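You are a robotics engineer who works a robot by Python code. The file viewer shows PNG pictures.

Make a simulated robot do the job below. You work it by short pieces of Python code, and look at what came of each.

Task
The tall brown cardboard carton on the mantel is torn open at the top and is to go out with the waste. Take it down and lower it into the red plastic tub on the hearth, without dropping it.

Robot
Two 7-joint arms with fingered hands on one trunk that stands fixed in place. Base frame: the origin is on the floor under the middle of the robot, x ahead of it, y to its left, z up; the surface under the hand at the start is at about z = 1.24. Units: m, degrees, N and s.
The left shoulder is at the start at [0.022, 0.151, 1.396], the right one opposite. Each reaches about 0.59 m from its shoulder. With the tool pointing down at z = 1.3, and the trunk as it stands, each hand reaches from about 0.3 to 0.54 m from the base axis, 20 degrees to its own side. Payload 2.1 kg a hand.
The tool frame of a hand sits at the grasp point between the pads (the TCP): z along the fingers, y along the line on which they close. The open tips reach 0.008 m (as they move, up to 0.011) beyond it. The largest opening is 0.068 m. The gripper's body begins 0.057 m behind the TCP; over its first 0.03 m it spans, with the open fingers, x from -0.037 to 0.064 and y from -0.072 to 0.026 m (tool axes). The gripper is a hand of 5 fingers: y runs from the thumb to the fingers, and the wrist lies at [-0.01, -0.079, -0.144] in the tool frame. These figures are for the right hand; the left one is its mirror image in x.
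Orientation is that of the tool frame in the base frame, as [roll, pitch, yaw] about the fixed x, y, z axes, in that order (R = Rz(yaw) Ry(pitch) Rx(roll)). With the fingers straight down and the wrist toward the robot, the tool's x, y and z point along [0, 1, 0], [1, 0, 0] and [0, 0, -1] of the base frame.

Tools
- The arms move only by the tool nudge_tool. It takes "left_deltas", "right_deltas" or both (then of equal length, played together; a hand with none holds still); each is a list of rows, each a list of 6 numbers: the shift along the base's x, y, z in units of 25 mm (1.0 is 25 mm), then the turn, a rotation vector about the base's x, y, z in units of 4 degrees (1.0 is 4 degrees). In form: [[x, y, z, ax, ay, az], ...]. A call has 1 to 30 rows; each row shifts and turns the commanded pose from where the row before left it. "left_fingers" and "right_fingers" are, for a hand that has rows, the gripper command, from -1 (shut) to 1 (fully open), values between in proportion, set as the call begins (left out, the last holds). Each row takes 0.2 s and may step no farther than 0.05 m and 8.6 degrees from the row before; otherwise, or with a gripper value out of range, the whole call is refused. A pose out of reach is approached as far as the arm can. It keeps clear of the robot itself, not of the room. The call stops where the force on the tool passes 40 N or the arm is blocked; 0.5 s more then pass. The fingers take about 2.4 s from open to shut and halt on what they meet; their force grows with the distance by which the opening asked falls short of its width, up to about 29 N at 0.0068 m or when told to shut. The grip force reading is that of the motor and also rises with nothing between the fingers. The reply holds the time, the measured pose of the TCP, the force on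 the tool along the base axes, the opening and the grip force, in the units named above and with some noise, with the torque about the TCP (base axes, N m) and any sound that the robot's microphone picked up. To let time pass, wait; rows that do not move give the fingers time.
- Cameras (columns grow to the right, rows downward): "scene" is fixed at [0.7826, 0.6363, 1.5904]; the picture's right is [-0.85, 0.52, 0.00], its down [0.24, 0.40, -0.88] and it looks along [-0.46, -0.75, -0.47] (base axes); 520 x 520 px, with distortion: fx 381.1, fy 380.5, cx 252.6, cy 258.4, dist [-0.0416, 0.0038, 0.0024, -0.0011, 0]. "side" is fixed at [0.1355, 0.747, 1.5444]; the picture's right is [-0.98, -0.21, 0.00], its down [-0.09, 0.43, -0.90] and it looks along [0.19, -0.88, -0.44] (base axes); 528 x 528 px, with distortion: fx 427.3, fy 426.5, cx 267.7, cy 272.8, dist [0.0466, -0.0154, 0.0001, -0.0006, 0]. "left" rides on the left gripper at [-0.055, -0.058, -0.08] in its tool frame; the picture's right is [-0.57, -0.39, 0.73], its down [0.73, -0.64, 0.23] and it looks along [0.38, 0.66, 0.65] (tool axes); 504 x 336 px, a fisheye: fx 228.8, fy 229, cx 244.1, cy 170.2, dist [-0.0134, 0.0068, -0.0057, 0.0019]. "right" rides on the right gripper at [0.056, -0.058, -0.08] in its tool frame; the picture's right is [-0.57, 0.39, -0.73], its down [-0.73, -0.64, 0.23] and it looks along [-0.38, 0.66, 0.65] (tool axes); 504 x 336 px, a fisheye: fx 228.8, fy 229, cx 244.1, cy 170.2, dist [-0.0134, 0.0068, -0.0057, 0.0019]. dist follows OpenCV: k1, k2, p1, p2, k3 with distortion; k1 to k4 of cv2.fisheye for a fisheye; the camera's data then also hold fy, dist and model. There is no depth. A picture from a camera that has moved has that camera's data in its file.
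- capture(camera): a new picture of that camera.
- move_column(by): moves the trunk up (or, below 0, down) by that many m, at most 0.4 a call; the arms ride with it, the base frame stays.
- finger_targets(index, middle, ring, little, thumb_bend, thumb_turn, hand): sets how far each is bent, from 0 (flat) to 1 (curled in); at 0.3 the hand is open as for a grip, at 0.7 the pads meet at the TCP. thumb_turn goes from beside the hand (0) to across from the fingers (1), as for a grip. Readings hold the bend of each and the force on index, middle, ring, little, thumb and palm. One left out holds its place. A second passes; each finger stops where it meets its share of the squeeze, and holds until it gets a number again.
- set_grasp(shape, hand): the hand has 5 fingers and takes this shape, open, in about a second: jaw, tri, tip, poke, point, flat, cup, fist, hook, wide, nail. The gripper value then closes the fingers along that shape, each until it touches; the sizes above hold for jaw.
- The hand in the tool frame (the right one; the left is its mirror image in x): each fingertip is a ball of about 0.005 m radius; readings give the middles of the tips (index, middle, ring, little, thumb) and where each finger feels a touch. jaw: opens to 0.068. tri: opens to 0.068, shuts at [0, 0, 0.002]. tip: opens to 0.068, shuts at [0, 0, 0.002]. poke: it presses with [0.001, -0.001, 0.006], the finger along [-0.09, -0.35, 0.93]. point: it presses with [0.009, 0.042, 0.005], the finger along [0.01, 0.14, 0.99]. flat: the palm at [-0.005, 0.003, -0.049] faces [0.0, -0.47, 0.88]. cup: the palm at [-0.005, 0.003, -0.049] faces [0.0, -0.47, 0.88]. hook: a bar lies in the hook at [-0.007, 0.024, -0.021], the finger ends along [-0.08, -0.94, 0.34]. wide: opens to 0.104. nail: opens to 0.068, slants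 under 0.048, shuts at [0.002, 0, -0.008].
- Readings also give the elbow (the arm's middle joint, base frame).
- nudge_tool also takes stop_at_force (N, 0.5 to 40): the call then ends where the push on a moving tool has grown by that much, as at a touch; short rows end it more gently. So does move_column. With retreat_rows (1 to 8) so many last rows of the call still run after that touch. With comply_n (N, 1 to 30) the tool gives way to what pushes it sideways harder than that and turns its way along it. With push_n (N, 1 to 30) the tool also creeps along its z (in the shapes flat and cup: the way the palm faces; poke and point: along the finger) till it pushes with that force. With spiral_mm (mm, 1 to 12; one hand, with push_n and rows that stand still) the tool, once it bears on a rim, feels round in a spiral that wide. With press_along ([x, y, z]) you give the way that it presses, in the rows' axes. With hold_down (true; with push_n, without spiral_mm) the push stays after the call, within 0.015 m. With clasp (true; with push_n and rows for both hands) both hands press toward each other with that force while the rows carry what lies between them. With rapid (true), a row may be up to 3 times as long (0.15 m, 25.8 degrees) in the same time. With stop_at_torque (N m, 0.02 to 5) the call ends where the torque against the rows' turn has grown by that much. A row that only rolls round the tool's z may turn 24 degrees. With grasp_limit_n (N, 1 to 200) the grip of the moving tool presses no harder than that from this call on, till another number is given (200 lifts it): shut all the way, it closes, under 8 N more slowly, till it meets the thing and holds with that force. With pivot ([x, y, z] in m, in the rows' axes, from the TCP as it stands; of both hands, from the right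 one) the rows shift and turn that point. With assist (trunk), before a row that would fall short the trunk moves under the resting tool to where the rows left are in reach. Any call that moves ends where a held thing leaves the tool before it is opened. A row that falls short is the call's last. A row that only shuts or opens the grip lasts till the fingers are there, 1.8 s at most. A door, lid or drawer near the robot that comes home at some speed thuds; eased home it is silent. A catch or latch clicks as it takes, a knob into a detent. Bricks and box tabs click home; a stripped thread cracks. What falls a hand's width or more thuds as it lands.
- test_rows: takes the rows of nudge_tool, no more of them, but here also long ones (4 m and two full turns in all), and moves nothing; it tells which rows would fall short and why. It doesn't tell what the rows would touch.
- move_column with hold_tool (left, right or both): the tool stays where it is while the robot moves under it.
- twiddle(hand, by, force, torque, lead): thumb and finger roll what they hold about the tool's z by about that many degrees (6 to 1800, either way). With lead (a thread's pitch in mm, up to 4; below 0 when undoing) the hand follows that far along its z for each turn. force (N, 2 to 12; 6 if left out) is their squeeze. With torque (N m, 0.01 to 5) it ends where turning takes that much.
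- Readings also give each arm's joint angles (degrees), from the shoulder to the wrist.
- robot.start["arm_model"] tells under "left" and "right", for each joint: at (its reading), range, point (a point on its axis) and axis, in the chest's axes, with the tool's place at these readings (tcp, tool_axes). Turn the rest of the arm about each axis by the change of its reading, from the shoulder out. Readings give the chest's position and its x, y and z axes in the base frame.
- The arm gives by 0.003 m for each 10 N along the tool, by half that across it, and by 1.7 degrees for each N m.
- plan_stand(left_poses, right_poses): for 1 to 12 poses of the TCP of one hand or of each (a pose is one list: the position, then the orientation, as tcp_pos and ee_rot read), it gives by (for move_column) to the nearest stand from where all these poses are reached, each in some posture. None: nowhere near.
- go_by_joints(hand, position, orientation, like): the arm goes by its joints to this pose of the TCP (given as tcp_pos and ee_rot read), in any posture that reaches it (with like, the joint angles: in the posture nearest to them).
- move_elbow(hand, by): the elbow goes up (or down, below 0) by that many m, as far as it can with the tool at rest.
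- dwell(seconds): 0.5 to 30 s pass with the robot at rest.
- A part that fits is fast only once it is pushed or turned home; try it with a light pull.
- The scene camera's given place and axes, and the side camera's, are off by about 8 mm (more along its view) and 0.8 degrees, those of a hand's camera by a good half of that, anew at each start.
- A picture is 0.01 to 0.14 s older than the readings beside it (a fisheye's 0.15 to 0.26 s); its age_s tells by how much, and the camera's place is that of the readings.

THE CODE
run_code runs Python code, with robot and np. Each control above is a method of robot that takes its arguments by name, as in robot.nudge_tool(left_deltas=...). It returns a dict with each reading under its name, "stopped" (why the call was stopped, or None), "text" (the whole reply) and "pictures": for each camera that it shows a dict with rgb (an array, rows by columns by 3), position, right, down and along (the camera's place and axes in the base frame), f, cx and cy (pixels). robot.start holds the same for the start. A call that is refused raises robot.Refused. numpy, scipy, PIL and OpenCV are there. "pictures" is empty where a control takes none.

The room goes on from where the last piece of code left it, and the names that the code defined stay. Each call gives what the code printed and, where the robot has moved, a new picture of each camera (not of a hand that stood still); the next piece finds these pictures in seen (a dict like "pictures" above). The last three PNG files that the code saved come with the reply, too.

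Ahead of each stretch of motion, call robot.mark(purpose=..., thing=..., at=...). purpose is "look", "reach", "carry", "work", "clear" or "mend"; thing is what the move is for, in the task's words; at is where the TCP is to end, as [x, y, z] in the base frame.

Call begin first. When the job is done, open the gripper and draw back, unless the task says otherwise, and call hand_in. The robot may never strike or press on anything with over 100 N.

Request:
begin()

```text
The code runs in /workdir/runs/start0.
time_s: 0.0
left_tcp_pos: [0.3791, 0.0681, 1.5009]
left_ee_rot: [-180.0, -0.1, 90.1]
left_force: [0.0, -0.5, 0.5]
left_torque: [0.02, 0.04, -0.03]
left_width: 0.0677
left_grip_force: 0.1
left_shape: jaw
left_bend: [0.3, 0.3, 0.3, 0.3, 0.3, 0.97]
left_finger forces: [0.0, 0.0, 0.0, 0.1, 0.1, 0.0]
left_fingertips: [[-0.0038, 0.0379, 0.0019], [0.0069, 0.039, 0.0032], [0.018, 0.0388, -0.0007], [0.0278, 0.0374, -0.0122], [0.0, -0.0383, 0.0007]]
left_joint angles: [114.1, 15.9, -53.7, 68.4, 63.9, -113.9, 42.7]
left_elbow: [0.2168, 0.1913, 1.4964]
right_tcp_pos: [0.2518, -0.2403, 1.5112]
right_ee_rot: [-179.9, 0.0, 89.9]
right_force: [-0.5, 0.0, -0.3]
right_torque: [0.01, -0.04, -0.02]
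right_width: 0.0678
right_grip_force: 0.1
right_shape: jaw
right_bend: [0.3, 0.3, 0.3, 0.3, 0.3, 0.97]
right_finger forces: [0.0, 0.1, 0.0, 0.0, 0.1, 0.1]
right_fingertips: [[0.004, 0.038, 0.0013], [-0.0072, 0.0382, 0.0037], [-0.0184, 0.0391, -0.0001], [-0.028, 0.0367, -0.0119], [-0.0001, -0.039, 0.0017]]
right_joint angles: [138.8, 64.5, -73.3, 98.8, 99.6, -115.6, 37.1]
right_elbow: [0.0953, -0.3391, 1.4881]
trunk travel left (down, up): [-0.635, 0.268]
chest position: [0.0083, -0.0021, 1.3958]
chest axes: [[0.9999, 0.0, -0.0132], [0.0, 1.0, 0.0012], [0.0132, -0.0012, 0.9999]]
at 0 s; pictures: scene, right, left, side
```

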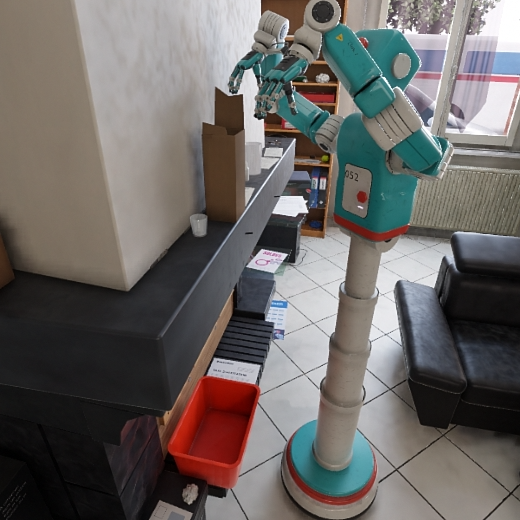

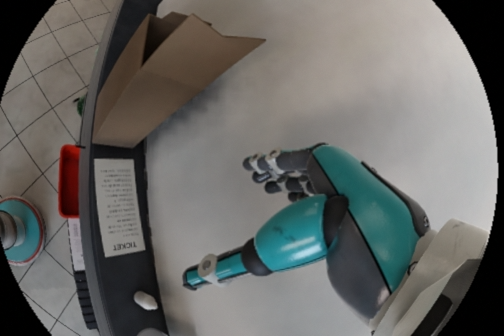

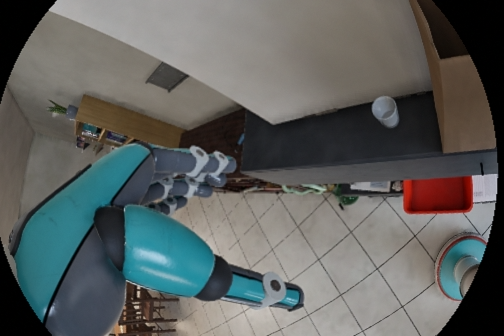

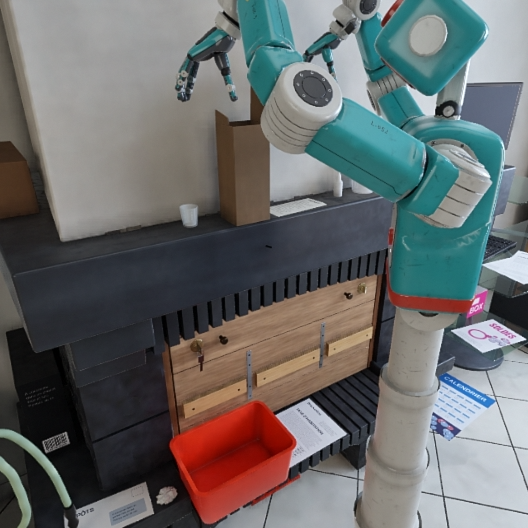

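```python
import cv2, json
from PIL import Image
S=robot.start
print([k for k in S.keys()])
P0=S['pictures']
for k,v in P0.items():
    print(k,{a:(b if a!='rgb' else b.shape) for a,b in v.items()})
print(S['arm_model'])
def crop(p,box,sc,name):
    im=Image.fromarray(p['rgb']).crop(box)
    im=im.resize((im.width*sc,im.height*sc),Image.BICUBIC); im.save(name)
crop(P0['scene'],(170,70,310,250),6,'a.png')
crop(P0['side'],(170,70,330,250),6,'b.png')
crop(P0['right'],(40,0,290,230),4,'c.png')
```

```text
['stopped', 'text', 'time_s', 'left_tcp_pos', 'left_ee_rot', 'left_force', 'left_torque', 'left_width', 'left_grip_force', 'left_shape', 'left_bend', 'left_finger forces', 'left_fingertips', 'left_joint angles', 'left_elbow', 'right_tcp_pos', 'right_ee_rot', 'right_force', 'right_torque', 'right_width', 'right_grip_force', 'right_shape', 'right_bend', 'right_finger forces', 'right_fingertips', 'right_joint angles', 'right_elbow', 'trunk travel left (down, up)', 'chest position', 'chest axes', 'pictures', 'arm_model']
scene {'position': array([0.7826, 0.6363, 1.5904]), 'right': array([-0.8519,  0.5237,  0.    ]), 'down': array([ 0.2441,  0.3972, -0.8847]), 'along': array([-0.4633, -0.7537, -0.4662]), 'f': 381.1, 'cx': 252.6, 'cy': 258.4, 'fy': 380.5, 'dist': array([-0.0416,  0.0038,  0.0024, -0.0011,  0.    ]), 'model': 'radial', 'age_s': 0.07, 'rgb': (520, 520, 3)}
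right {'position': array([ 0.1925, -0.1852,  1.5905]), 'right': array([ 0.3867, -0.5664,  0.7278]), 'down': array([-0.6407, -0.7327, -0.2298]), 'along': array([ 0.6633, -0.3774, -0.6462]), 'f': 228.8, 'cx': 244.1, 'cy': 170.2, 'fy': 229.0, 'dist': array([-0.0134,  0.0068, -0.0057,  0.0019]), 'model': 'fisheye', 'age_s': 0.247, 'rgb': (336, 504, 3)}
left {'position': array([0.3207, 0.0123, 1.5809]), 'right': array([-0.3874, -0.5648, -0.7286]), 'down': array([-0.6425,  0.7322, -0.226 ]), 'along': array([ 0.6612,  0.3805, -0.6465]), 'f': 228.8, 'cx': 244.1, 'cy': 170.2, 'fy': 229.0, 'dist': array([-0.0134,  0.0068, -0.0057,  0.0019]), 'model': 'fisheye', 'age_s': 0.192, 'rgb': (336, 504, 3)}
side {'position': array([0.1355, 0.747 , 1.5444]), 'right': array([-0.9772, -0.2124,  0.    ]), 'down': array([-0.0937,  0.4313, -0.8973]), 'along': array([ 0.1906, -0.8769, -0.4413]), 'f': 427.3, 'cx': 267.7, 'cy': 272.8, 'fy': 426.5, 'dist': array([ 0.0466, -0.0154,  0.0001, -0.0006,  0.    ]), 'model': 'radial', 'age_s': 0.114, 'rgb': (528, 528, 3)}
{'left': {'at': [114.13, 15.86, -53.7, 68.42, 63.9, -113.86, 42.73], 'range': [[-66.0, 170.0], [-23.0, 147.0], [-147.0, 147.0], [2.0, 144.0], [-164.0, 164.0], [-115.0, 115.0], [-172.0, 172.0]], 'point': [[0.0151, 0.0934, 0.0001], [0.0151, 0.1526, 0.0], [0.0726, 0.1705, 0.026], [0.2055, 0.1927, 0.1025], [0.2447, 0.1664, 0.1532], [0.2834, 0.0815, 0.2537], [0.3172, 0.0814, 0.2103]], 'axis': [[0.0, -1.0, 0.0012], [-0.4121, 0.0011, 0.9112], [-0.8765, -0.2737, -0.396], [0.4795, -0.5703, -0.6669], [-0.2821, 0.6195, -0.7326], [-0.5352, -0.7353, -0.4157], [-0.6141, 0.0008, 0.7892]], 'slides': [False, False, False, False, False, False, False], 'tcp': [0.3649, 0.0714, 0.1111], 'tool_axes': [[-0.0004, 1.0, -0.0013], [0.9999, 0.0004, 0.0154], [0.0154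, -0.0013, -0.9999]]}, 'right': {'at': [138.83, 64.46, -73.26, 98.76, 99.57, -115.62, 37.08], 'range': [[-66.0, 170.0], [-23.0, 147.0], [-147.0, 147.0], [2.0, 144.0], [-164.0, 164.0], [-115.0, 115.0], [-172.0, 172.0]], 'point': [[0.0151, -0.09, 0.0003], [0.0151, -0.1491, 0.0004], [0.0337, -0.2082, 0.0218], [0.0857, -0.3356, 0.0931], [0.1136, -0.3214, 0.1549], [0.155, -0.2465, 0.262], [0.1888, -0.2466, 0.2186]], 'axis': [[0.0, -1.0, 0.0012], [0.755, -0.0008, -0.6557], [0.2826, -0.9019, 0.3266], [-0.8935, -0.1236, 0.4318], [0.302, 0.5463, 0.7812], [0.4764, -0.7963, 0.3727], [0.614, -0.0021, -0.7893]], 'slides': [False, False, False, False, False, False, False], 'tcp': [0.2364, -0.237, 0.1193], 'tool_axes': [[-0.0007, 1.0, -0.0032], [0.9999, 0.0007, 0.0153], [0.0153, -0.0032, -0.9999]]}}
at 0 s; pictures: a.png, b.png, c.png
```

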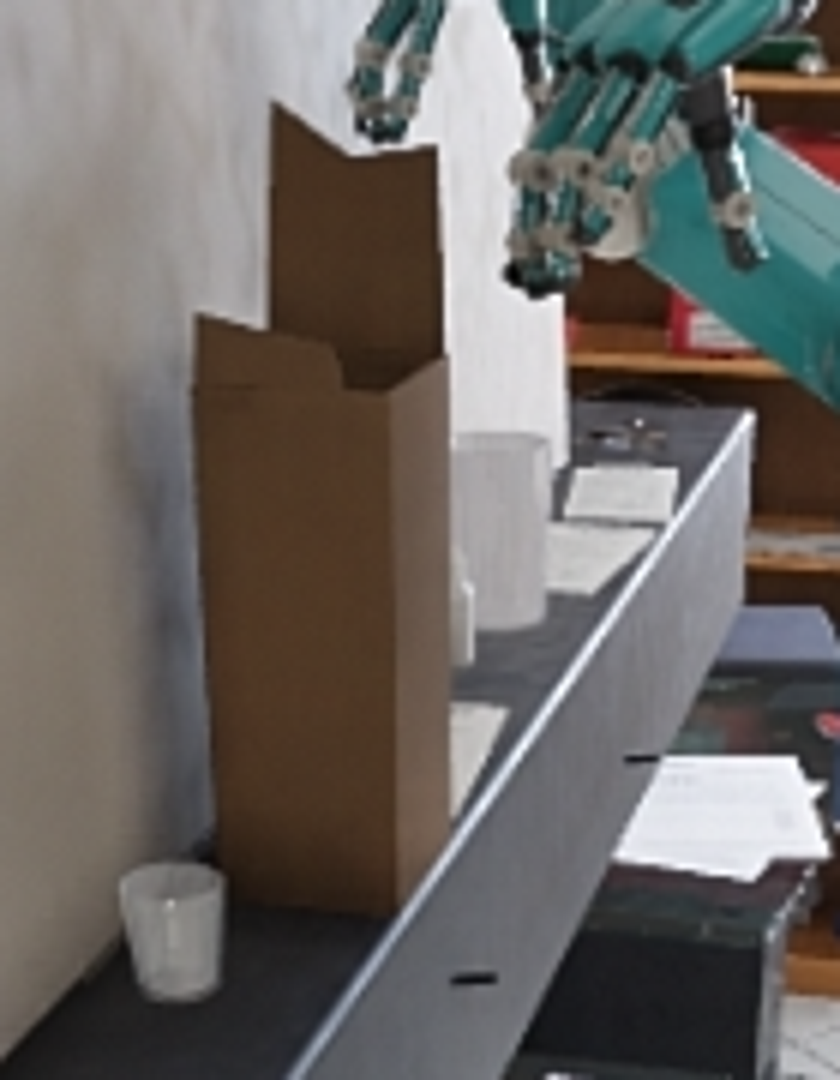

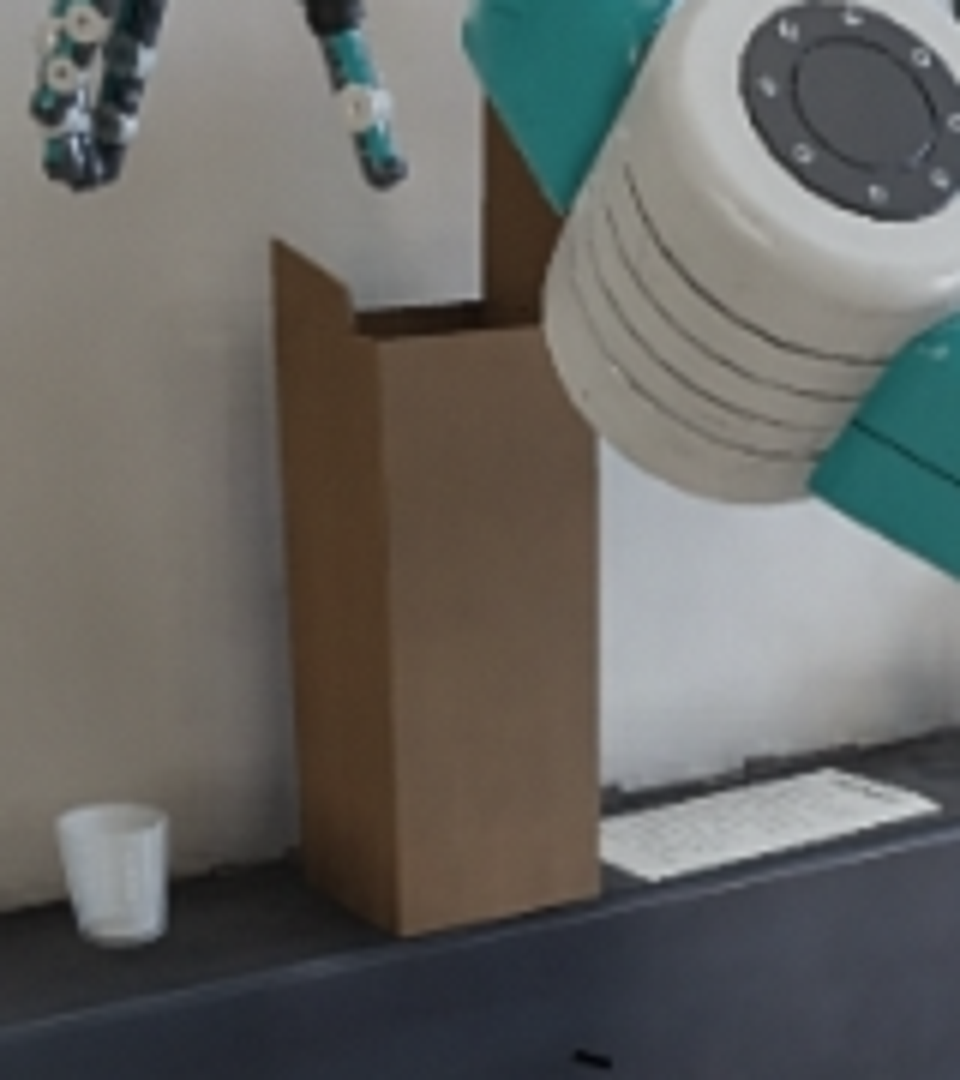

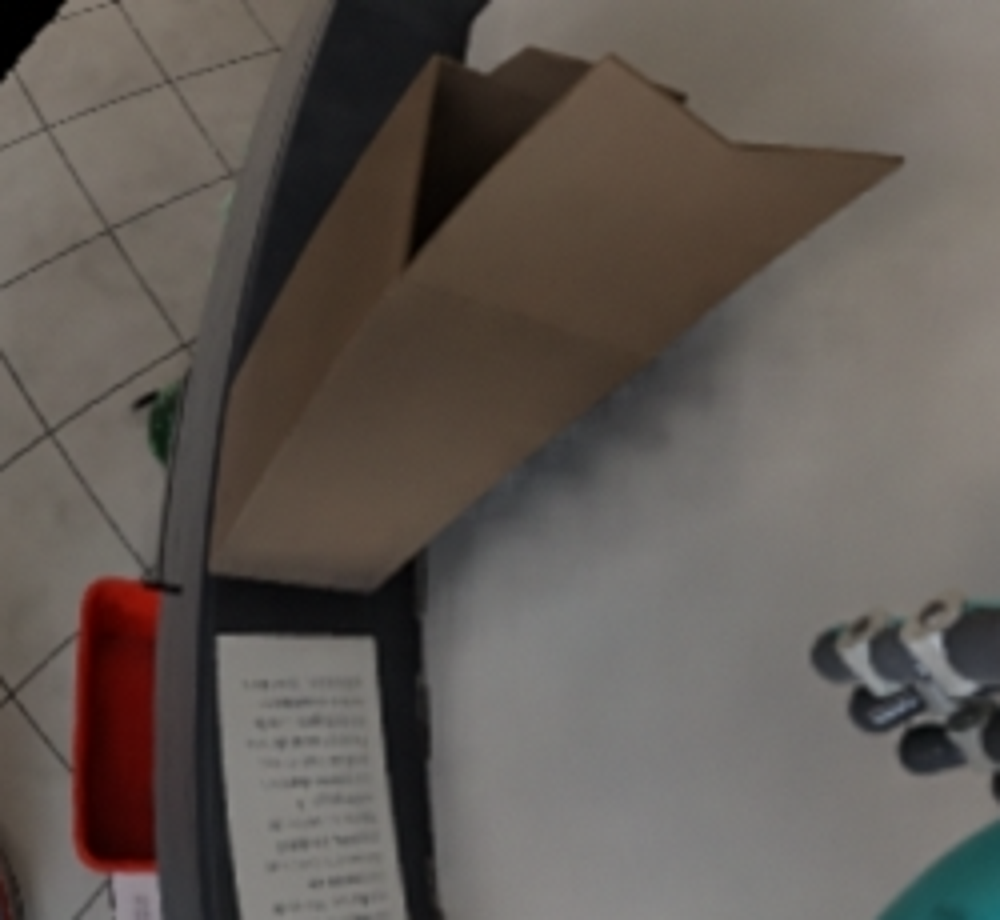

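```python
crop(P0['scene'],(130,330,310,520),6,'a.png')
crop(P0['side'],(140,370,370,528),5,'b.png')
crop(P0['left'],(340,0,504,240),5,'c.png')
```

```text
at 0 s; pictures: a.png, b.png, c.png
```

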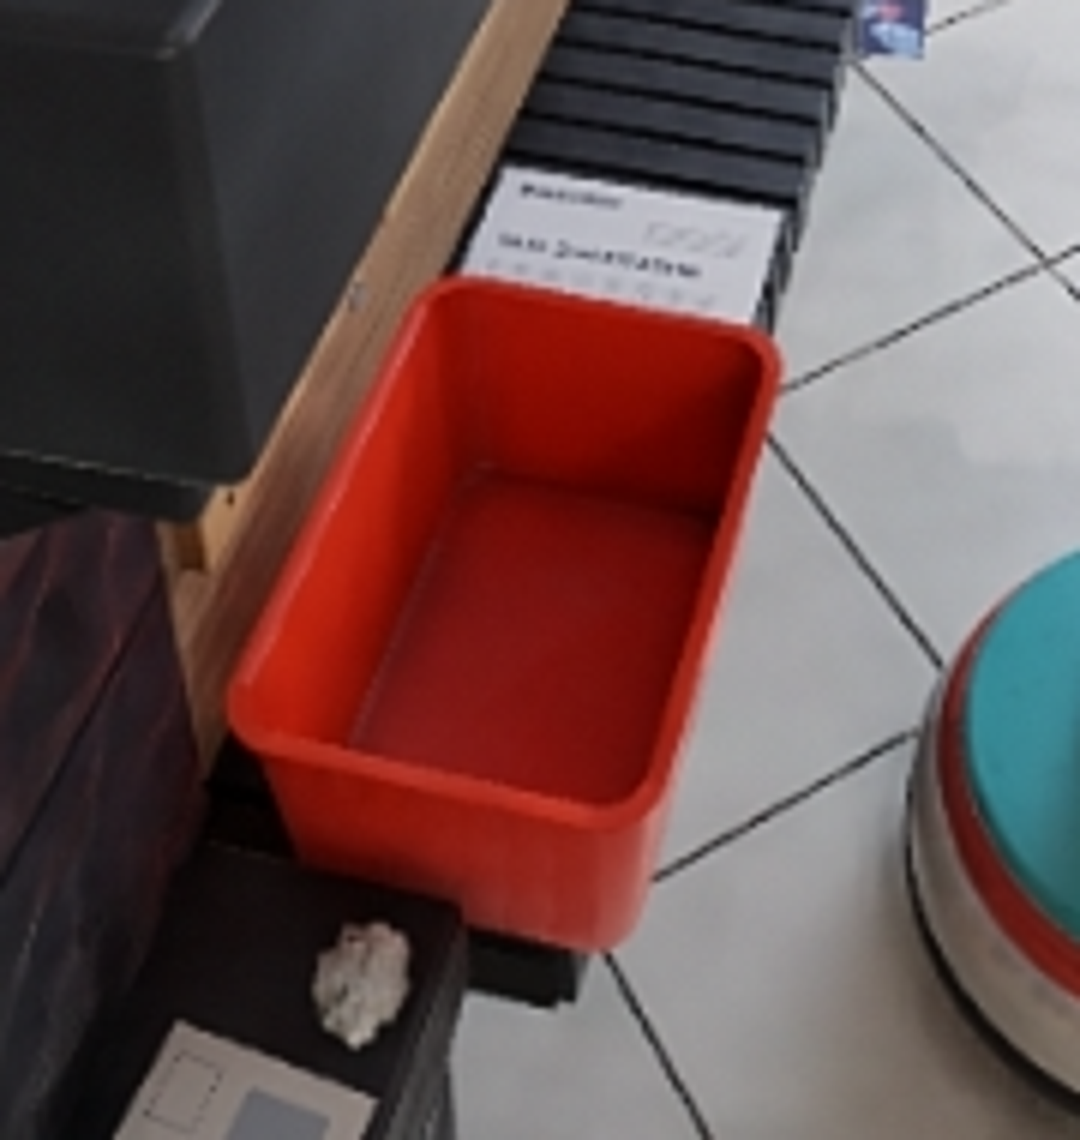

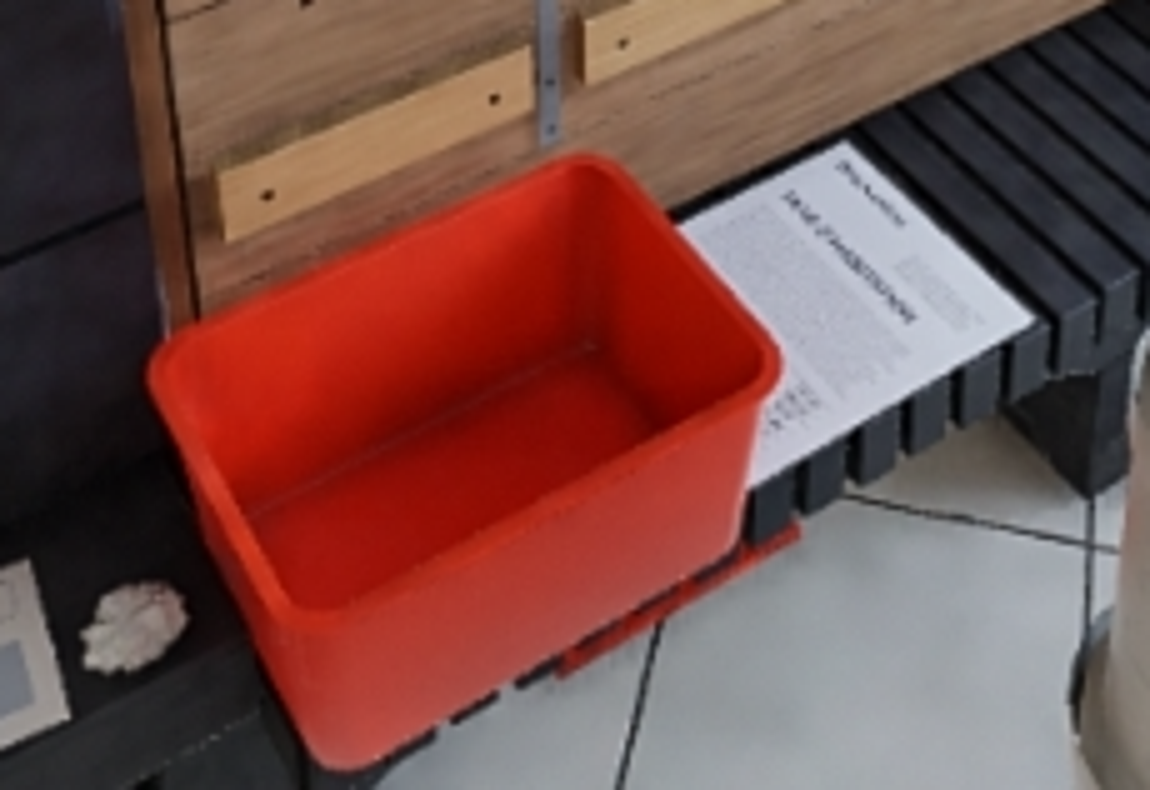

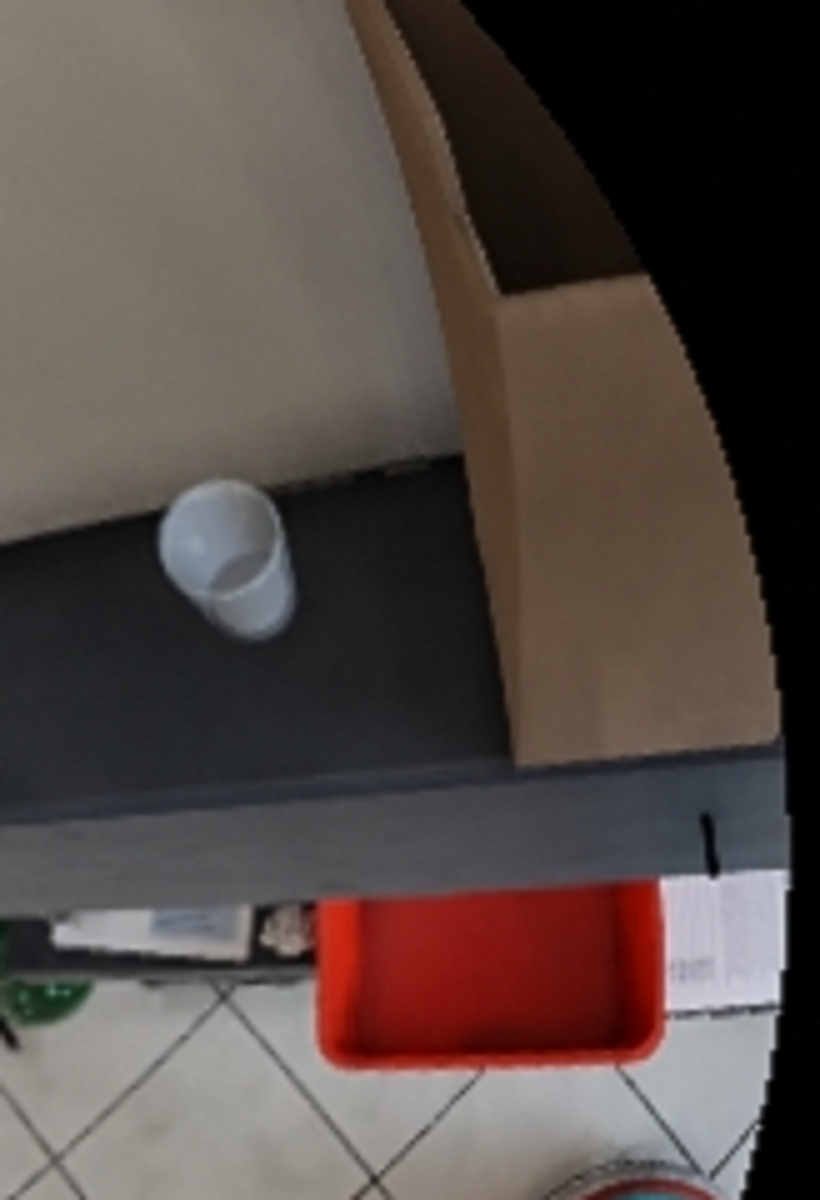

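```python
def Kof(p): return np.array([[p['f'],0,p['cx']],[0,p['fy'],p['cy']],[0,0,1.]])
def Rof(p): return np.array([p['right'],p['down'],p['along']]).T
def ray(p,uv):
    a=np.array([[uv]],float)
    if p['model']=='fisheye':
        x=(uv[0]-p['cx'])/p['f']; y=(uv[1]-p['cy'])/p['fy']; td=np.hypot(x,y); t=td; k=p['dist']
        for _ in range(30): t=td/(1+k[0]*t**2+k[1]*t**4+k[2]*t**6+k[3]*t**8)
        d=np.array([x/td*np.sin(t),y/td*np.sin(t),np.cos(t)])
    else:
        n=cv2.undistortPoints(a,Kof(p),p['dist'])[0,0]; d=np.array([n[0],n[1],1])
    d=Rof(p)@d
    return np.array(p['position']),d/np.linalg.norm(d)
def proj(p,X):
    X=np.atleast_2d(np.array(X,float)); c=(X-p['position'])@Rof(p)
    if p['model']=='fisheye':
        r=np.hypot(c[:,0],c[:,1]); t=np.arctan2(r,c[:,2]); k=p['dist']; td=t*(1+k[0]*t**2+k[1]*t**4+k[2]*t**6+k[3]*t**8)
        return np.c_[p['cx']+p['f']*td*c[:,0]/r,p['cy']+p['fy']*td*c[:,1]/r]
    return cv2.projectPoints(c,np.zeros(3),np.zeros(3),Kof(p),p['dist'])[0][:,0]
def tri(obs):
    A=np.zeros((3,3));b=np.zeros(3); rs=[ray(p,uv) for p,uv in obs]
    for o,d in rs:
        M=np.eye(3)-np.outer(d,d);A+=M;b+=M@o
    X=np.linalg.solve(A,b)
    return X,[round(float(np.linalg.norm(np.cross(X-o,d)))*1000,1) for o,d in rs]
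def onz(p,uv,z):
    o,d=ray(p,uv); return o+d*(z-o[2])/d[2]
def onx(p,uv,x):
    o,d=ray(p,uv); return o+d*(x-o[0])/d[0]
def cv(o,s): return lambda X,Y:(o[0]+X/s-.5,o[1]+Y/s-.5)
sc=cv((170,70),6); sd=cv((170,70),6); rr=cv((40,0),4); ll=cv((340,0),5)
OBS={
'FLt':dict(scene=sc(390,392),side=sd(380,340),right=rr(438,56),left=ll(500,296)),
'FLb':dict(scene=sc(395,915),side=sd(400,937),left=ll(515,768)),
'FRt':dict(scene=sc(447,355),right=rr(408,268)),
'FRb':dict(side=sd(598,895),right=rr(212,570),left=ll(780,740)),
'LflapBack':dict(scene=sc(197,313),side=sd(274,238),right=rr(686,96)),
'LflapFront':dict(scene=sc(335,347),side=sd(348,290),right=rr(528,47)),
'RflapBack':dict(scene=sc(274,100),right=rr(903,158)),
'RflapNotch':dict(scene=sc(350,156),right=rr(730,146)),
'RflapFront':dict(scene=sc(437,147),right=rr(612,55)),
'BLb':dict(scene=sc(222,900),side=sd(308,885)),
'BRt':dict(side=sd(485,302),right=rr(652,360)),
'cuptop':dict(scene=sc(172,882),side=sd(112,820),left=ll(222,538)),
'Lthumb':dict(scene=sc(745,255),side=sd(384,170)),
}
np.set_printoptions(precision=4,suppress=True)
for k,o in OBS.items():
    print(k,*tri([(P0[c],uv) for c,uv in o.items()]))
from scipy.spatial.transform import Rotation as Rot
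def Rm(e): return Rot.from_euler('xyz',e,degrees=True).as_matrix()
for h in ('left','right'):
    tips=np.array(S[h+'_tcp_pos'])+np.array(S[h+'_fingertips'])@Rm(S[h+'_ee_rot']).T
    print(h,tips)
    for c in ('scene','side'): print(c,(proj(P0[c],tips)+.5-[170,70])*6)
s2=cv((130,330),6); d2=cv((140,370),5)
TUB={'BR':dict(scene=s2(445,282),side=d2(585,152)),
'FR':dict(scene=s2(772,342),side=d2(780,365),left=ll(655,1058),right=rr(85,865)),
'FL':dict(scene=s2(630,822),side=d2(315,632),left=ll(330,1060),right=rr(95,585)),
'BL':dict(scene=s2(235,725),side=d2(152,360)),
'botBR':dict(scene=s2(485,468),side=d2(595,345)),
'botFL':dict(scene=s2(615,948),side=d2(330,770)),
'wad':dict(scene=s2(362,985),side=d2(133,625),left=ll(287,930)),
'paperFR':dict(scene=s2(783,211),side=d2(1035,318)),
'paperBR':dict(scene=s2(507,167),side=d2(843,141)),
}
for k,o in TUB.items():
    print(k,*tri([(P0[c],uv) for c,uv in o.items()]))
```

```text
FLt [ 0.3825 -0.0797  1.4405] [10.6, 6.4, 3.9, 1.5]
FLb [ 0.3831 -0.0761  1.2439] [12.9, 8.9, 5.4]
FRt [ 0.3239 -0.1387  1.4481] [5.0, 5.0]
FRb [ 0.3227 -0.1338  1.2378] [2.8, 3.8, 4.7]
LflapBack [ 0.4323 -0.1273  1.4646] [11.1, 5.9, 5.9]
LflapFront [ 0.3966 -0.094   1.4546] [10.8, 7.6, 4.2]
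RflapBack [ 0.3725 -0.1809  1.532 ] [8.7, 8.7]
RflapNotch [ 0.3498 -0.1624  1.5139] [8.6, 8.6]
RflapFront [ 0.3249 -0.1415  1.5191] [7.2, 7.2]
BLb [ 0.4344 -0.1376  1.2403] [10.4, 10.4]
BRt [ 0.3759 -0.1842  1.4344] [0.7, 0.7]
cuptop [ 0.4823 -0.0641  1.2829] [11.0, 8.5, 3.4]
Lthumb [0.3391 0.0565 1.5003] [6.6, 6.6]
left [[0.417  0.0644 1.499 ]
 [0.4181 0.0751 1.4977]
 [0.4179 0.0862 1.5016]
 [0.4165 0.0959 1.5131]
 [0.3408 0.068  1.5002]]
scene [[540.3685 304.0257]
 [557.6541 313.6534]
 [580.3655 303.8103]
 [605.3038 263.543 ]
 [762.7829 283.2525]]
side [[ 88.1343 143.9594]
 [ 68.6368 152.0142]
 [ 50.7977 137.973 ]
 [ 35.8266  89.3362]
 [366.0459 145.4961]]
right [[ 0.2898 -0.2364  1.5098]
 [ 0.29   -0.2476  1.5074]
 [ 0.2909 -0.2588  1.5112]
 [ 0.2885 -0.2684  1.523 ]
 [ 0.2128 -0.2403  1.5096]]
scene [[406.9079 165.787 ]
 [393.2287 170.0254]
 [377.9745 158.4164]
 [371.2069 126.4153]
 [560.0584 157.78  ]]
side [[754.5038  59.8206]
 [758.7417  66.1303]
 [761.4637  53.0831]
 [773.2254  15.5793]
 [976.4279  61.3361]]
BR [ 0.4002 -0.3174  0.5534] [16.2, 16.2]
FR [ 0.25   -0.1629  0.5596] [21.5, 13.9, 9.0, 0.5]
FL [0.4629 0.0467 0.5481] [20.2, 14.2, 5.9, 2.5]
BL [ 0.614  -0.1105  0.5388] [16.2, 16.2]
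botBR [ 0.3902 -0.3001  0.4012] [16.8, 16.8]
botFL [0.4669 0.0114 0.3925] [17.4, 17.4]
wad [ 0.5928 -0.0026  0.4542] [18.5, 14.6, 5.3]
paperFR [ 0.0982 -0.4049  0.3872] [18.9, 18.9]
paperBR [ 0.2517 -0.5468  0.3915] [19.7, 19.7]
at 0 s; pictures: none, as the robot has not moved
```

```python
PA={}
for c in ('scene','side','left','right'):
    ims=[robot.capture(camera=c)['pictures'][c] for _ in range(6)]
    p=dict(ims[0]); p['rgb']=np.mean([i['rgb'] for i in ims],0).astype(np.uint8)
    for k in ('position','right','down','along'): p[k]=np.mean([i[k] for i in ims],0)
    PA[c]=p
def cropg(p,box,sc,name,g=0.6):
    a=(255*(p['rgb']/255.)**g).astype(np.uint8)
    im=Image.fromarray(a).crop(box)
    im=im.resize((im.width*sc,im.height*sc),Image.BICUBIC); im.save(name)
cropg(PA['scene'],(0,0,520,520),2,'a.png')
cropg(PA['side'],(0,0,528,528),2,'b.png')
cropg(PA['left'],(0,0,504,336),3,'c.png')
r=robot.test_rows(left_deltas=[[-1.2,-7.2,0,0,0,-11.25],[0,0,-3.2,0,0,0],[0,0,.8,0,0,0],[-3.8,3.8,0,0,0,0]])
print(r)
```

```text
{'stopped': None, 'text': 'every row is in reach\nleft fingertips at the last pose, as now bent (base frame): [[0.276, -0.045, 1.439], [0.284, -0.038, 1.438], [0.292, -0.03, 1.441], [0.297, -0.022, 1.453], [0.224, 0.012, 1.44]]', 'every row is in reach': '', 'left fingertips at the last pose, as now bent (base frame)': [[0.276, -0.045, 1.439], [0.284, -0.038, 1.438], [0.292, -0.03, 1.441], [0.297, -0.022, 1.453], [0.224, 0.012, 1.44]], 'pictures': {}}
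at 0 s; pictures: scene, side, a.png, b.png, c.png
```

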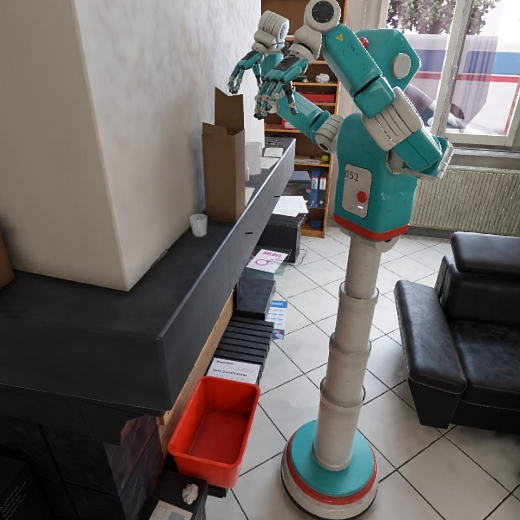

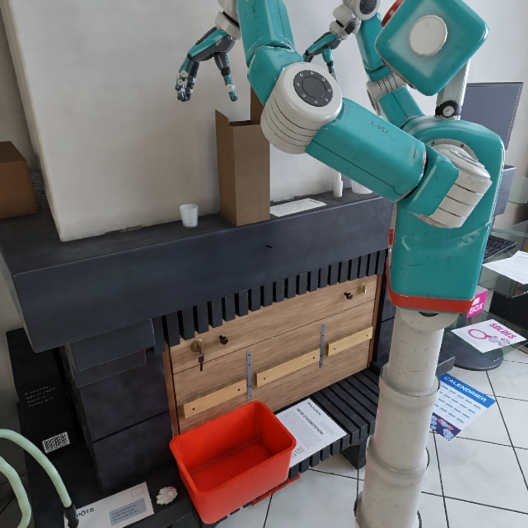

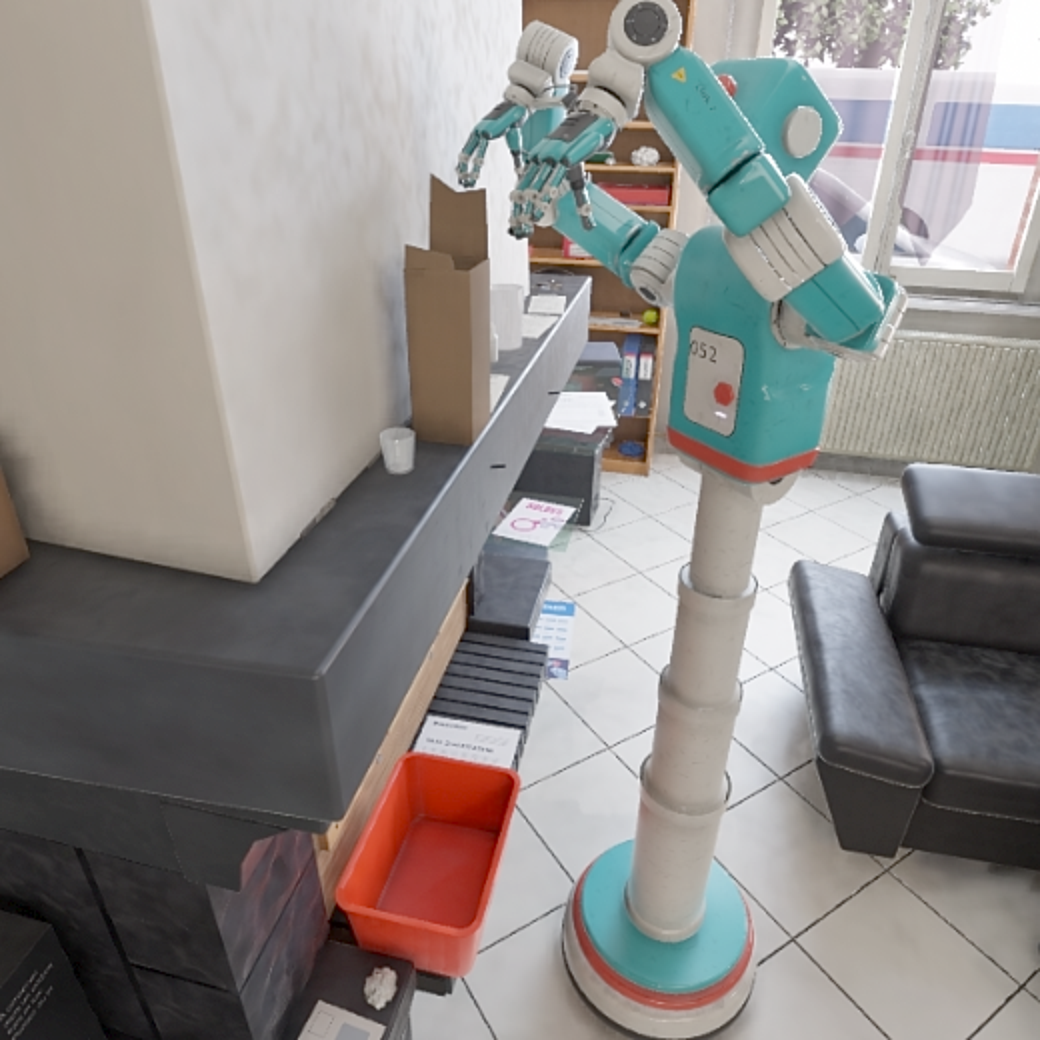

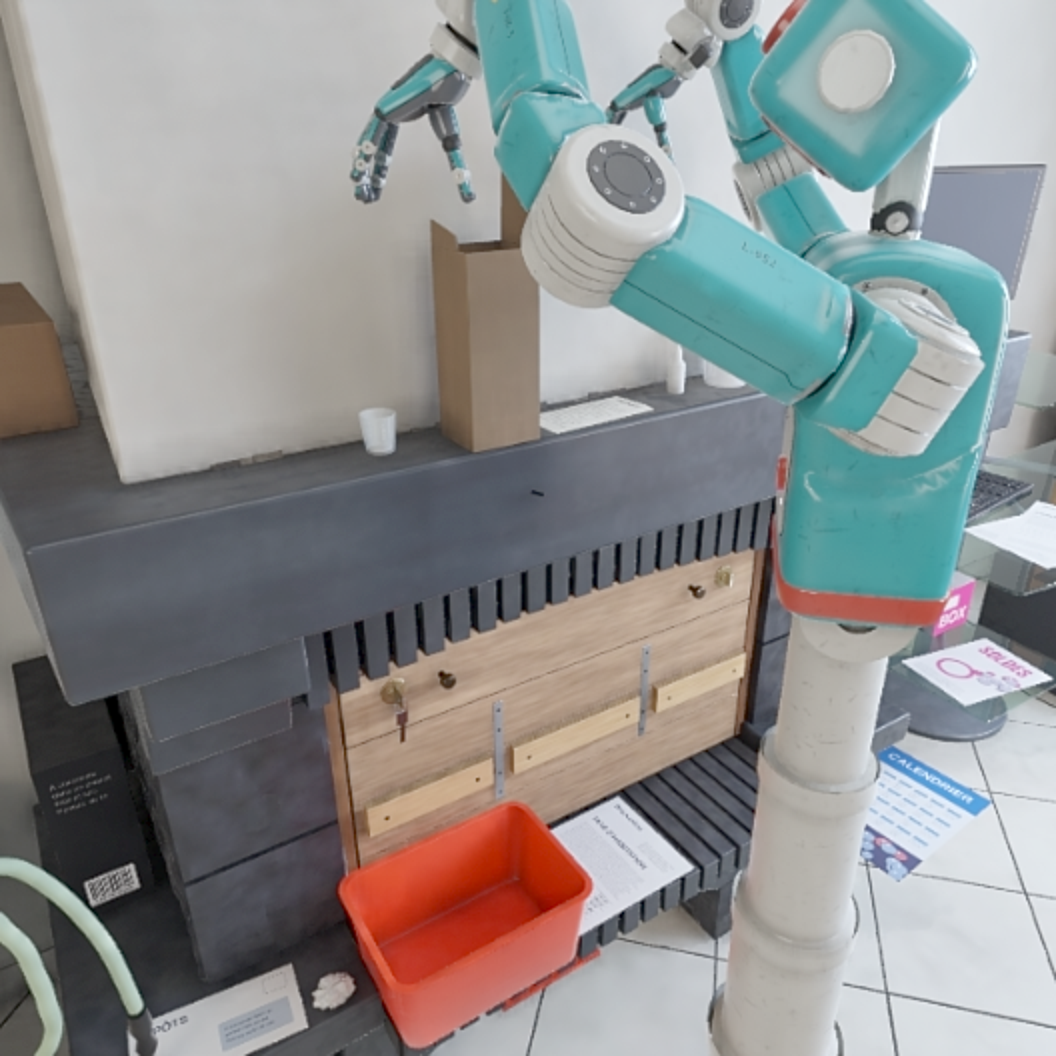

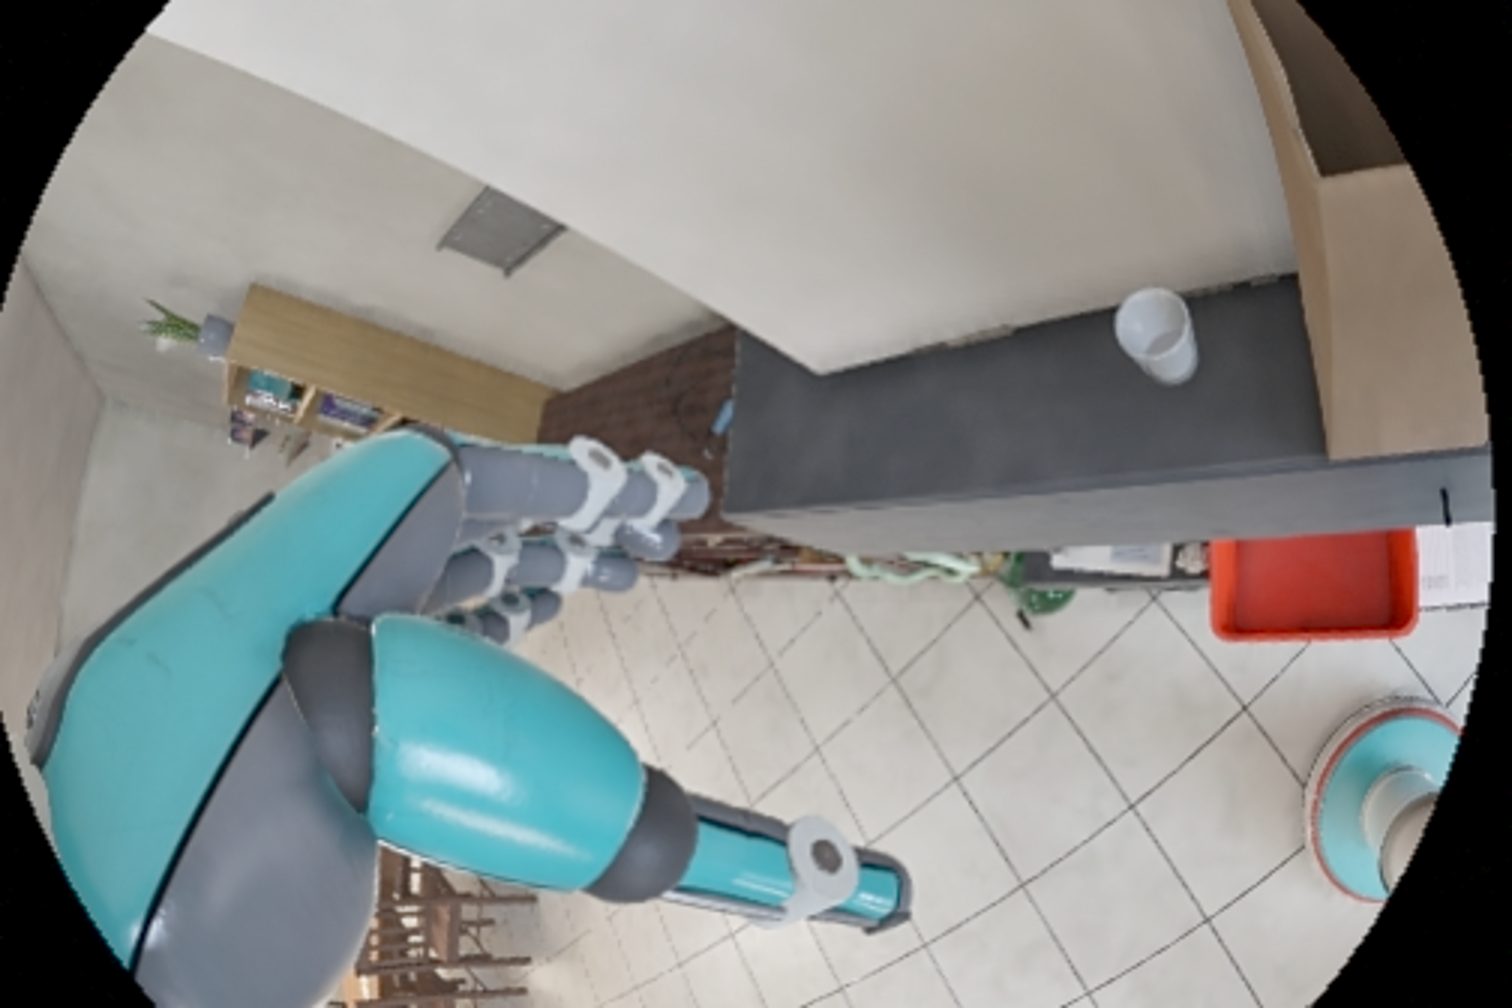

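```python
from PIL import ImageDraw
def cropm(p,box,s,name,pts=(),lines=(),g=0.7):
    a=(255*(p['rgb']/255.)**g).astype(np.uint8)
    im=Image.fromarray(a).crop(box); im=im.resize((im.width*s,im.height*s),Image.BICUBIC); d=ImageDraw.Draw(im)
    for X in pts:
        u=(proj(p,X)[0]+.5-box[:2])*s; d.ellipse([u[0]-3,u[1]-3,u[0]+3,u[1]+3],outline=(255,255,0))
    for L in lines:
        L=np.array(L); Q=np.vstack([np.linspace(L[i],L[i+1],12) for i in range(len(L)-1)])
        u=(proj(p,Q)+.5-box[:2])*s; d.line([tuple(x) for x in u],fill=(0,255,0))
    im.save(name)
def tipsw(R,h): return np.array(R[h+'_tcp_pos'])+np.array(R[h+'_fingertips'])@Rm(R[h+'_ee_rot']).T
T=np.vstack([tipsw(S,'left'),tipsw(S,'right')])
cropm(PA['scene'],(195,50,315,160),9,'a.png',T)
cropm(PA['side'],(165,30,345,140),7,'b.png',T)
cropm(PA['right'],(0,0,336,336),3,'c.png',T[5:])
print((proj(PA['left'],T[:5])+.5)*3)
```

```text
[[698.4306 485.75  ]
 [673.2245 522.6692]
 [631.4704 557.4559]
 [565.3199 584.5974]
 [873.6023 842.5795]]
at 0 s; pictures: a.png, b.png, c.png
```

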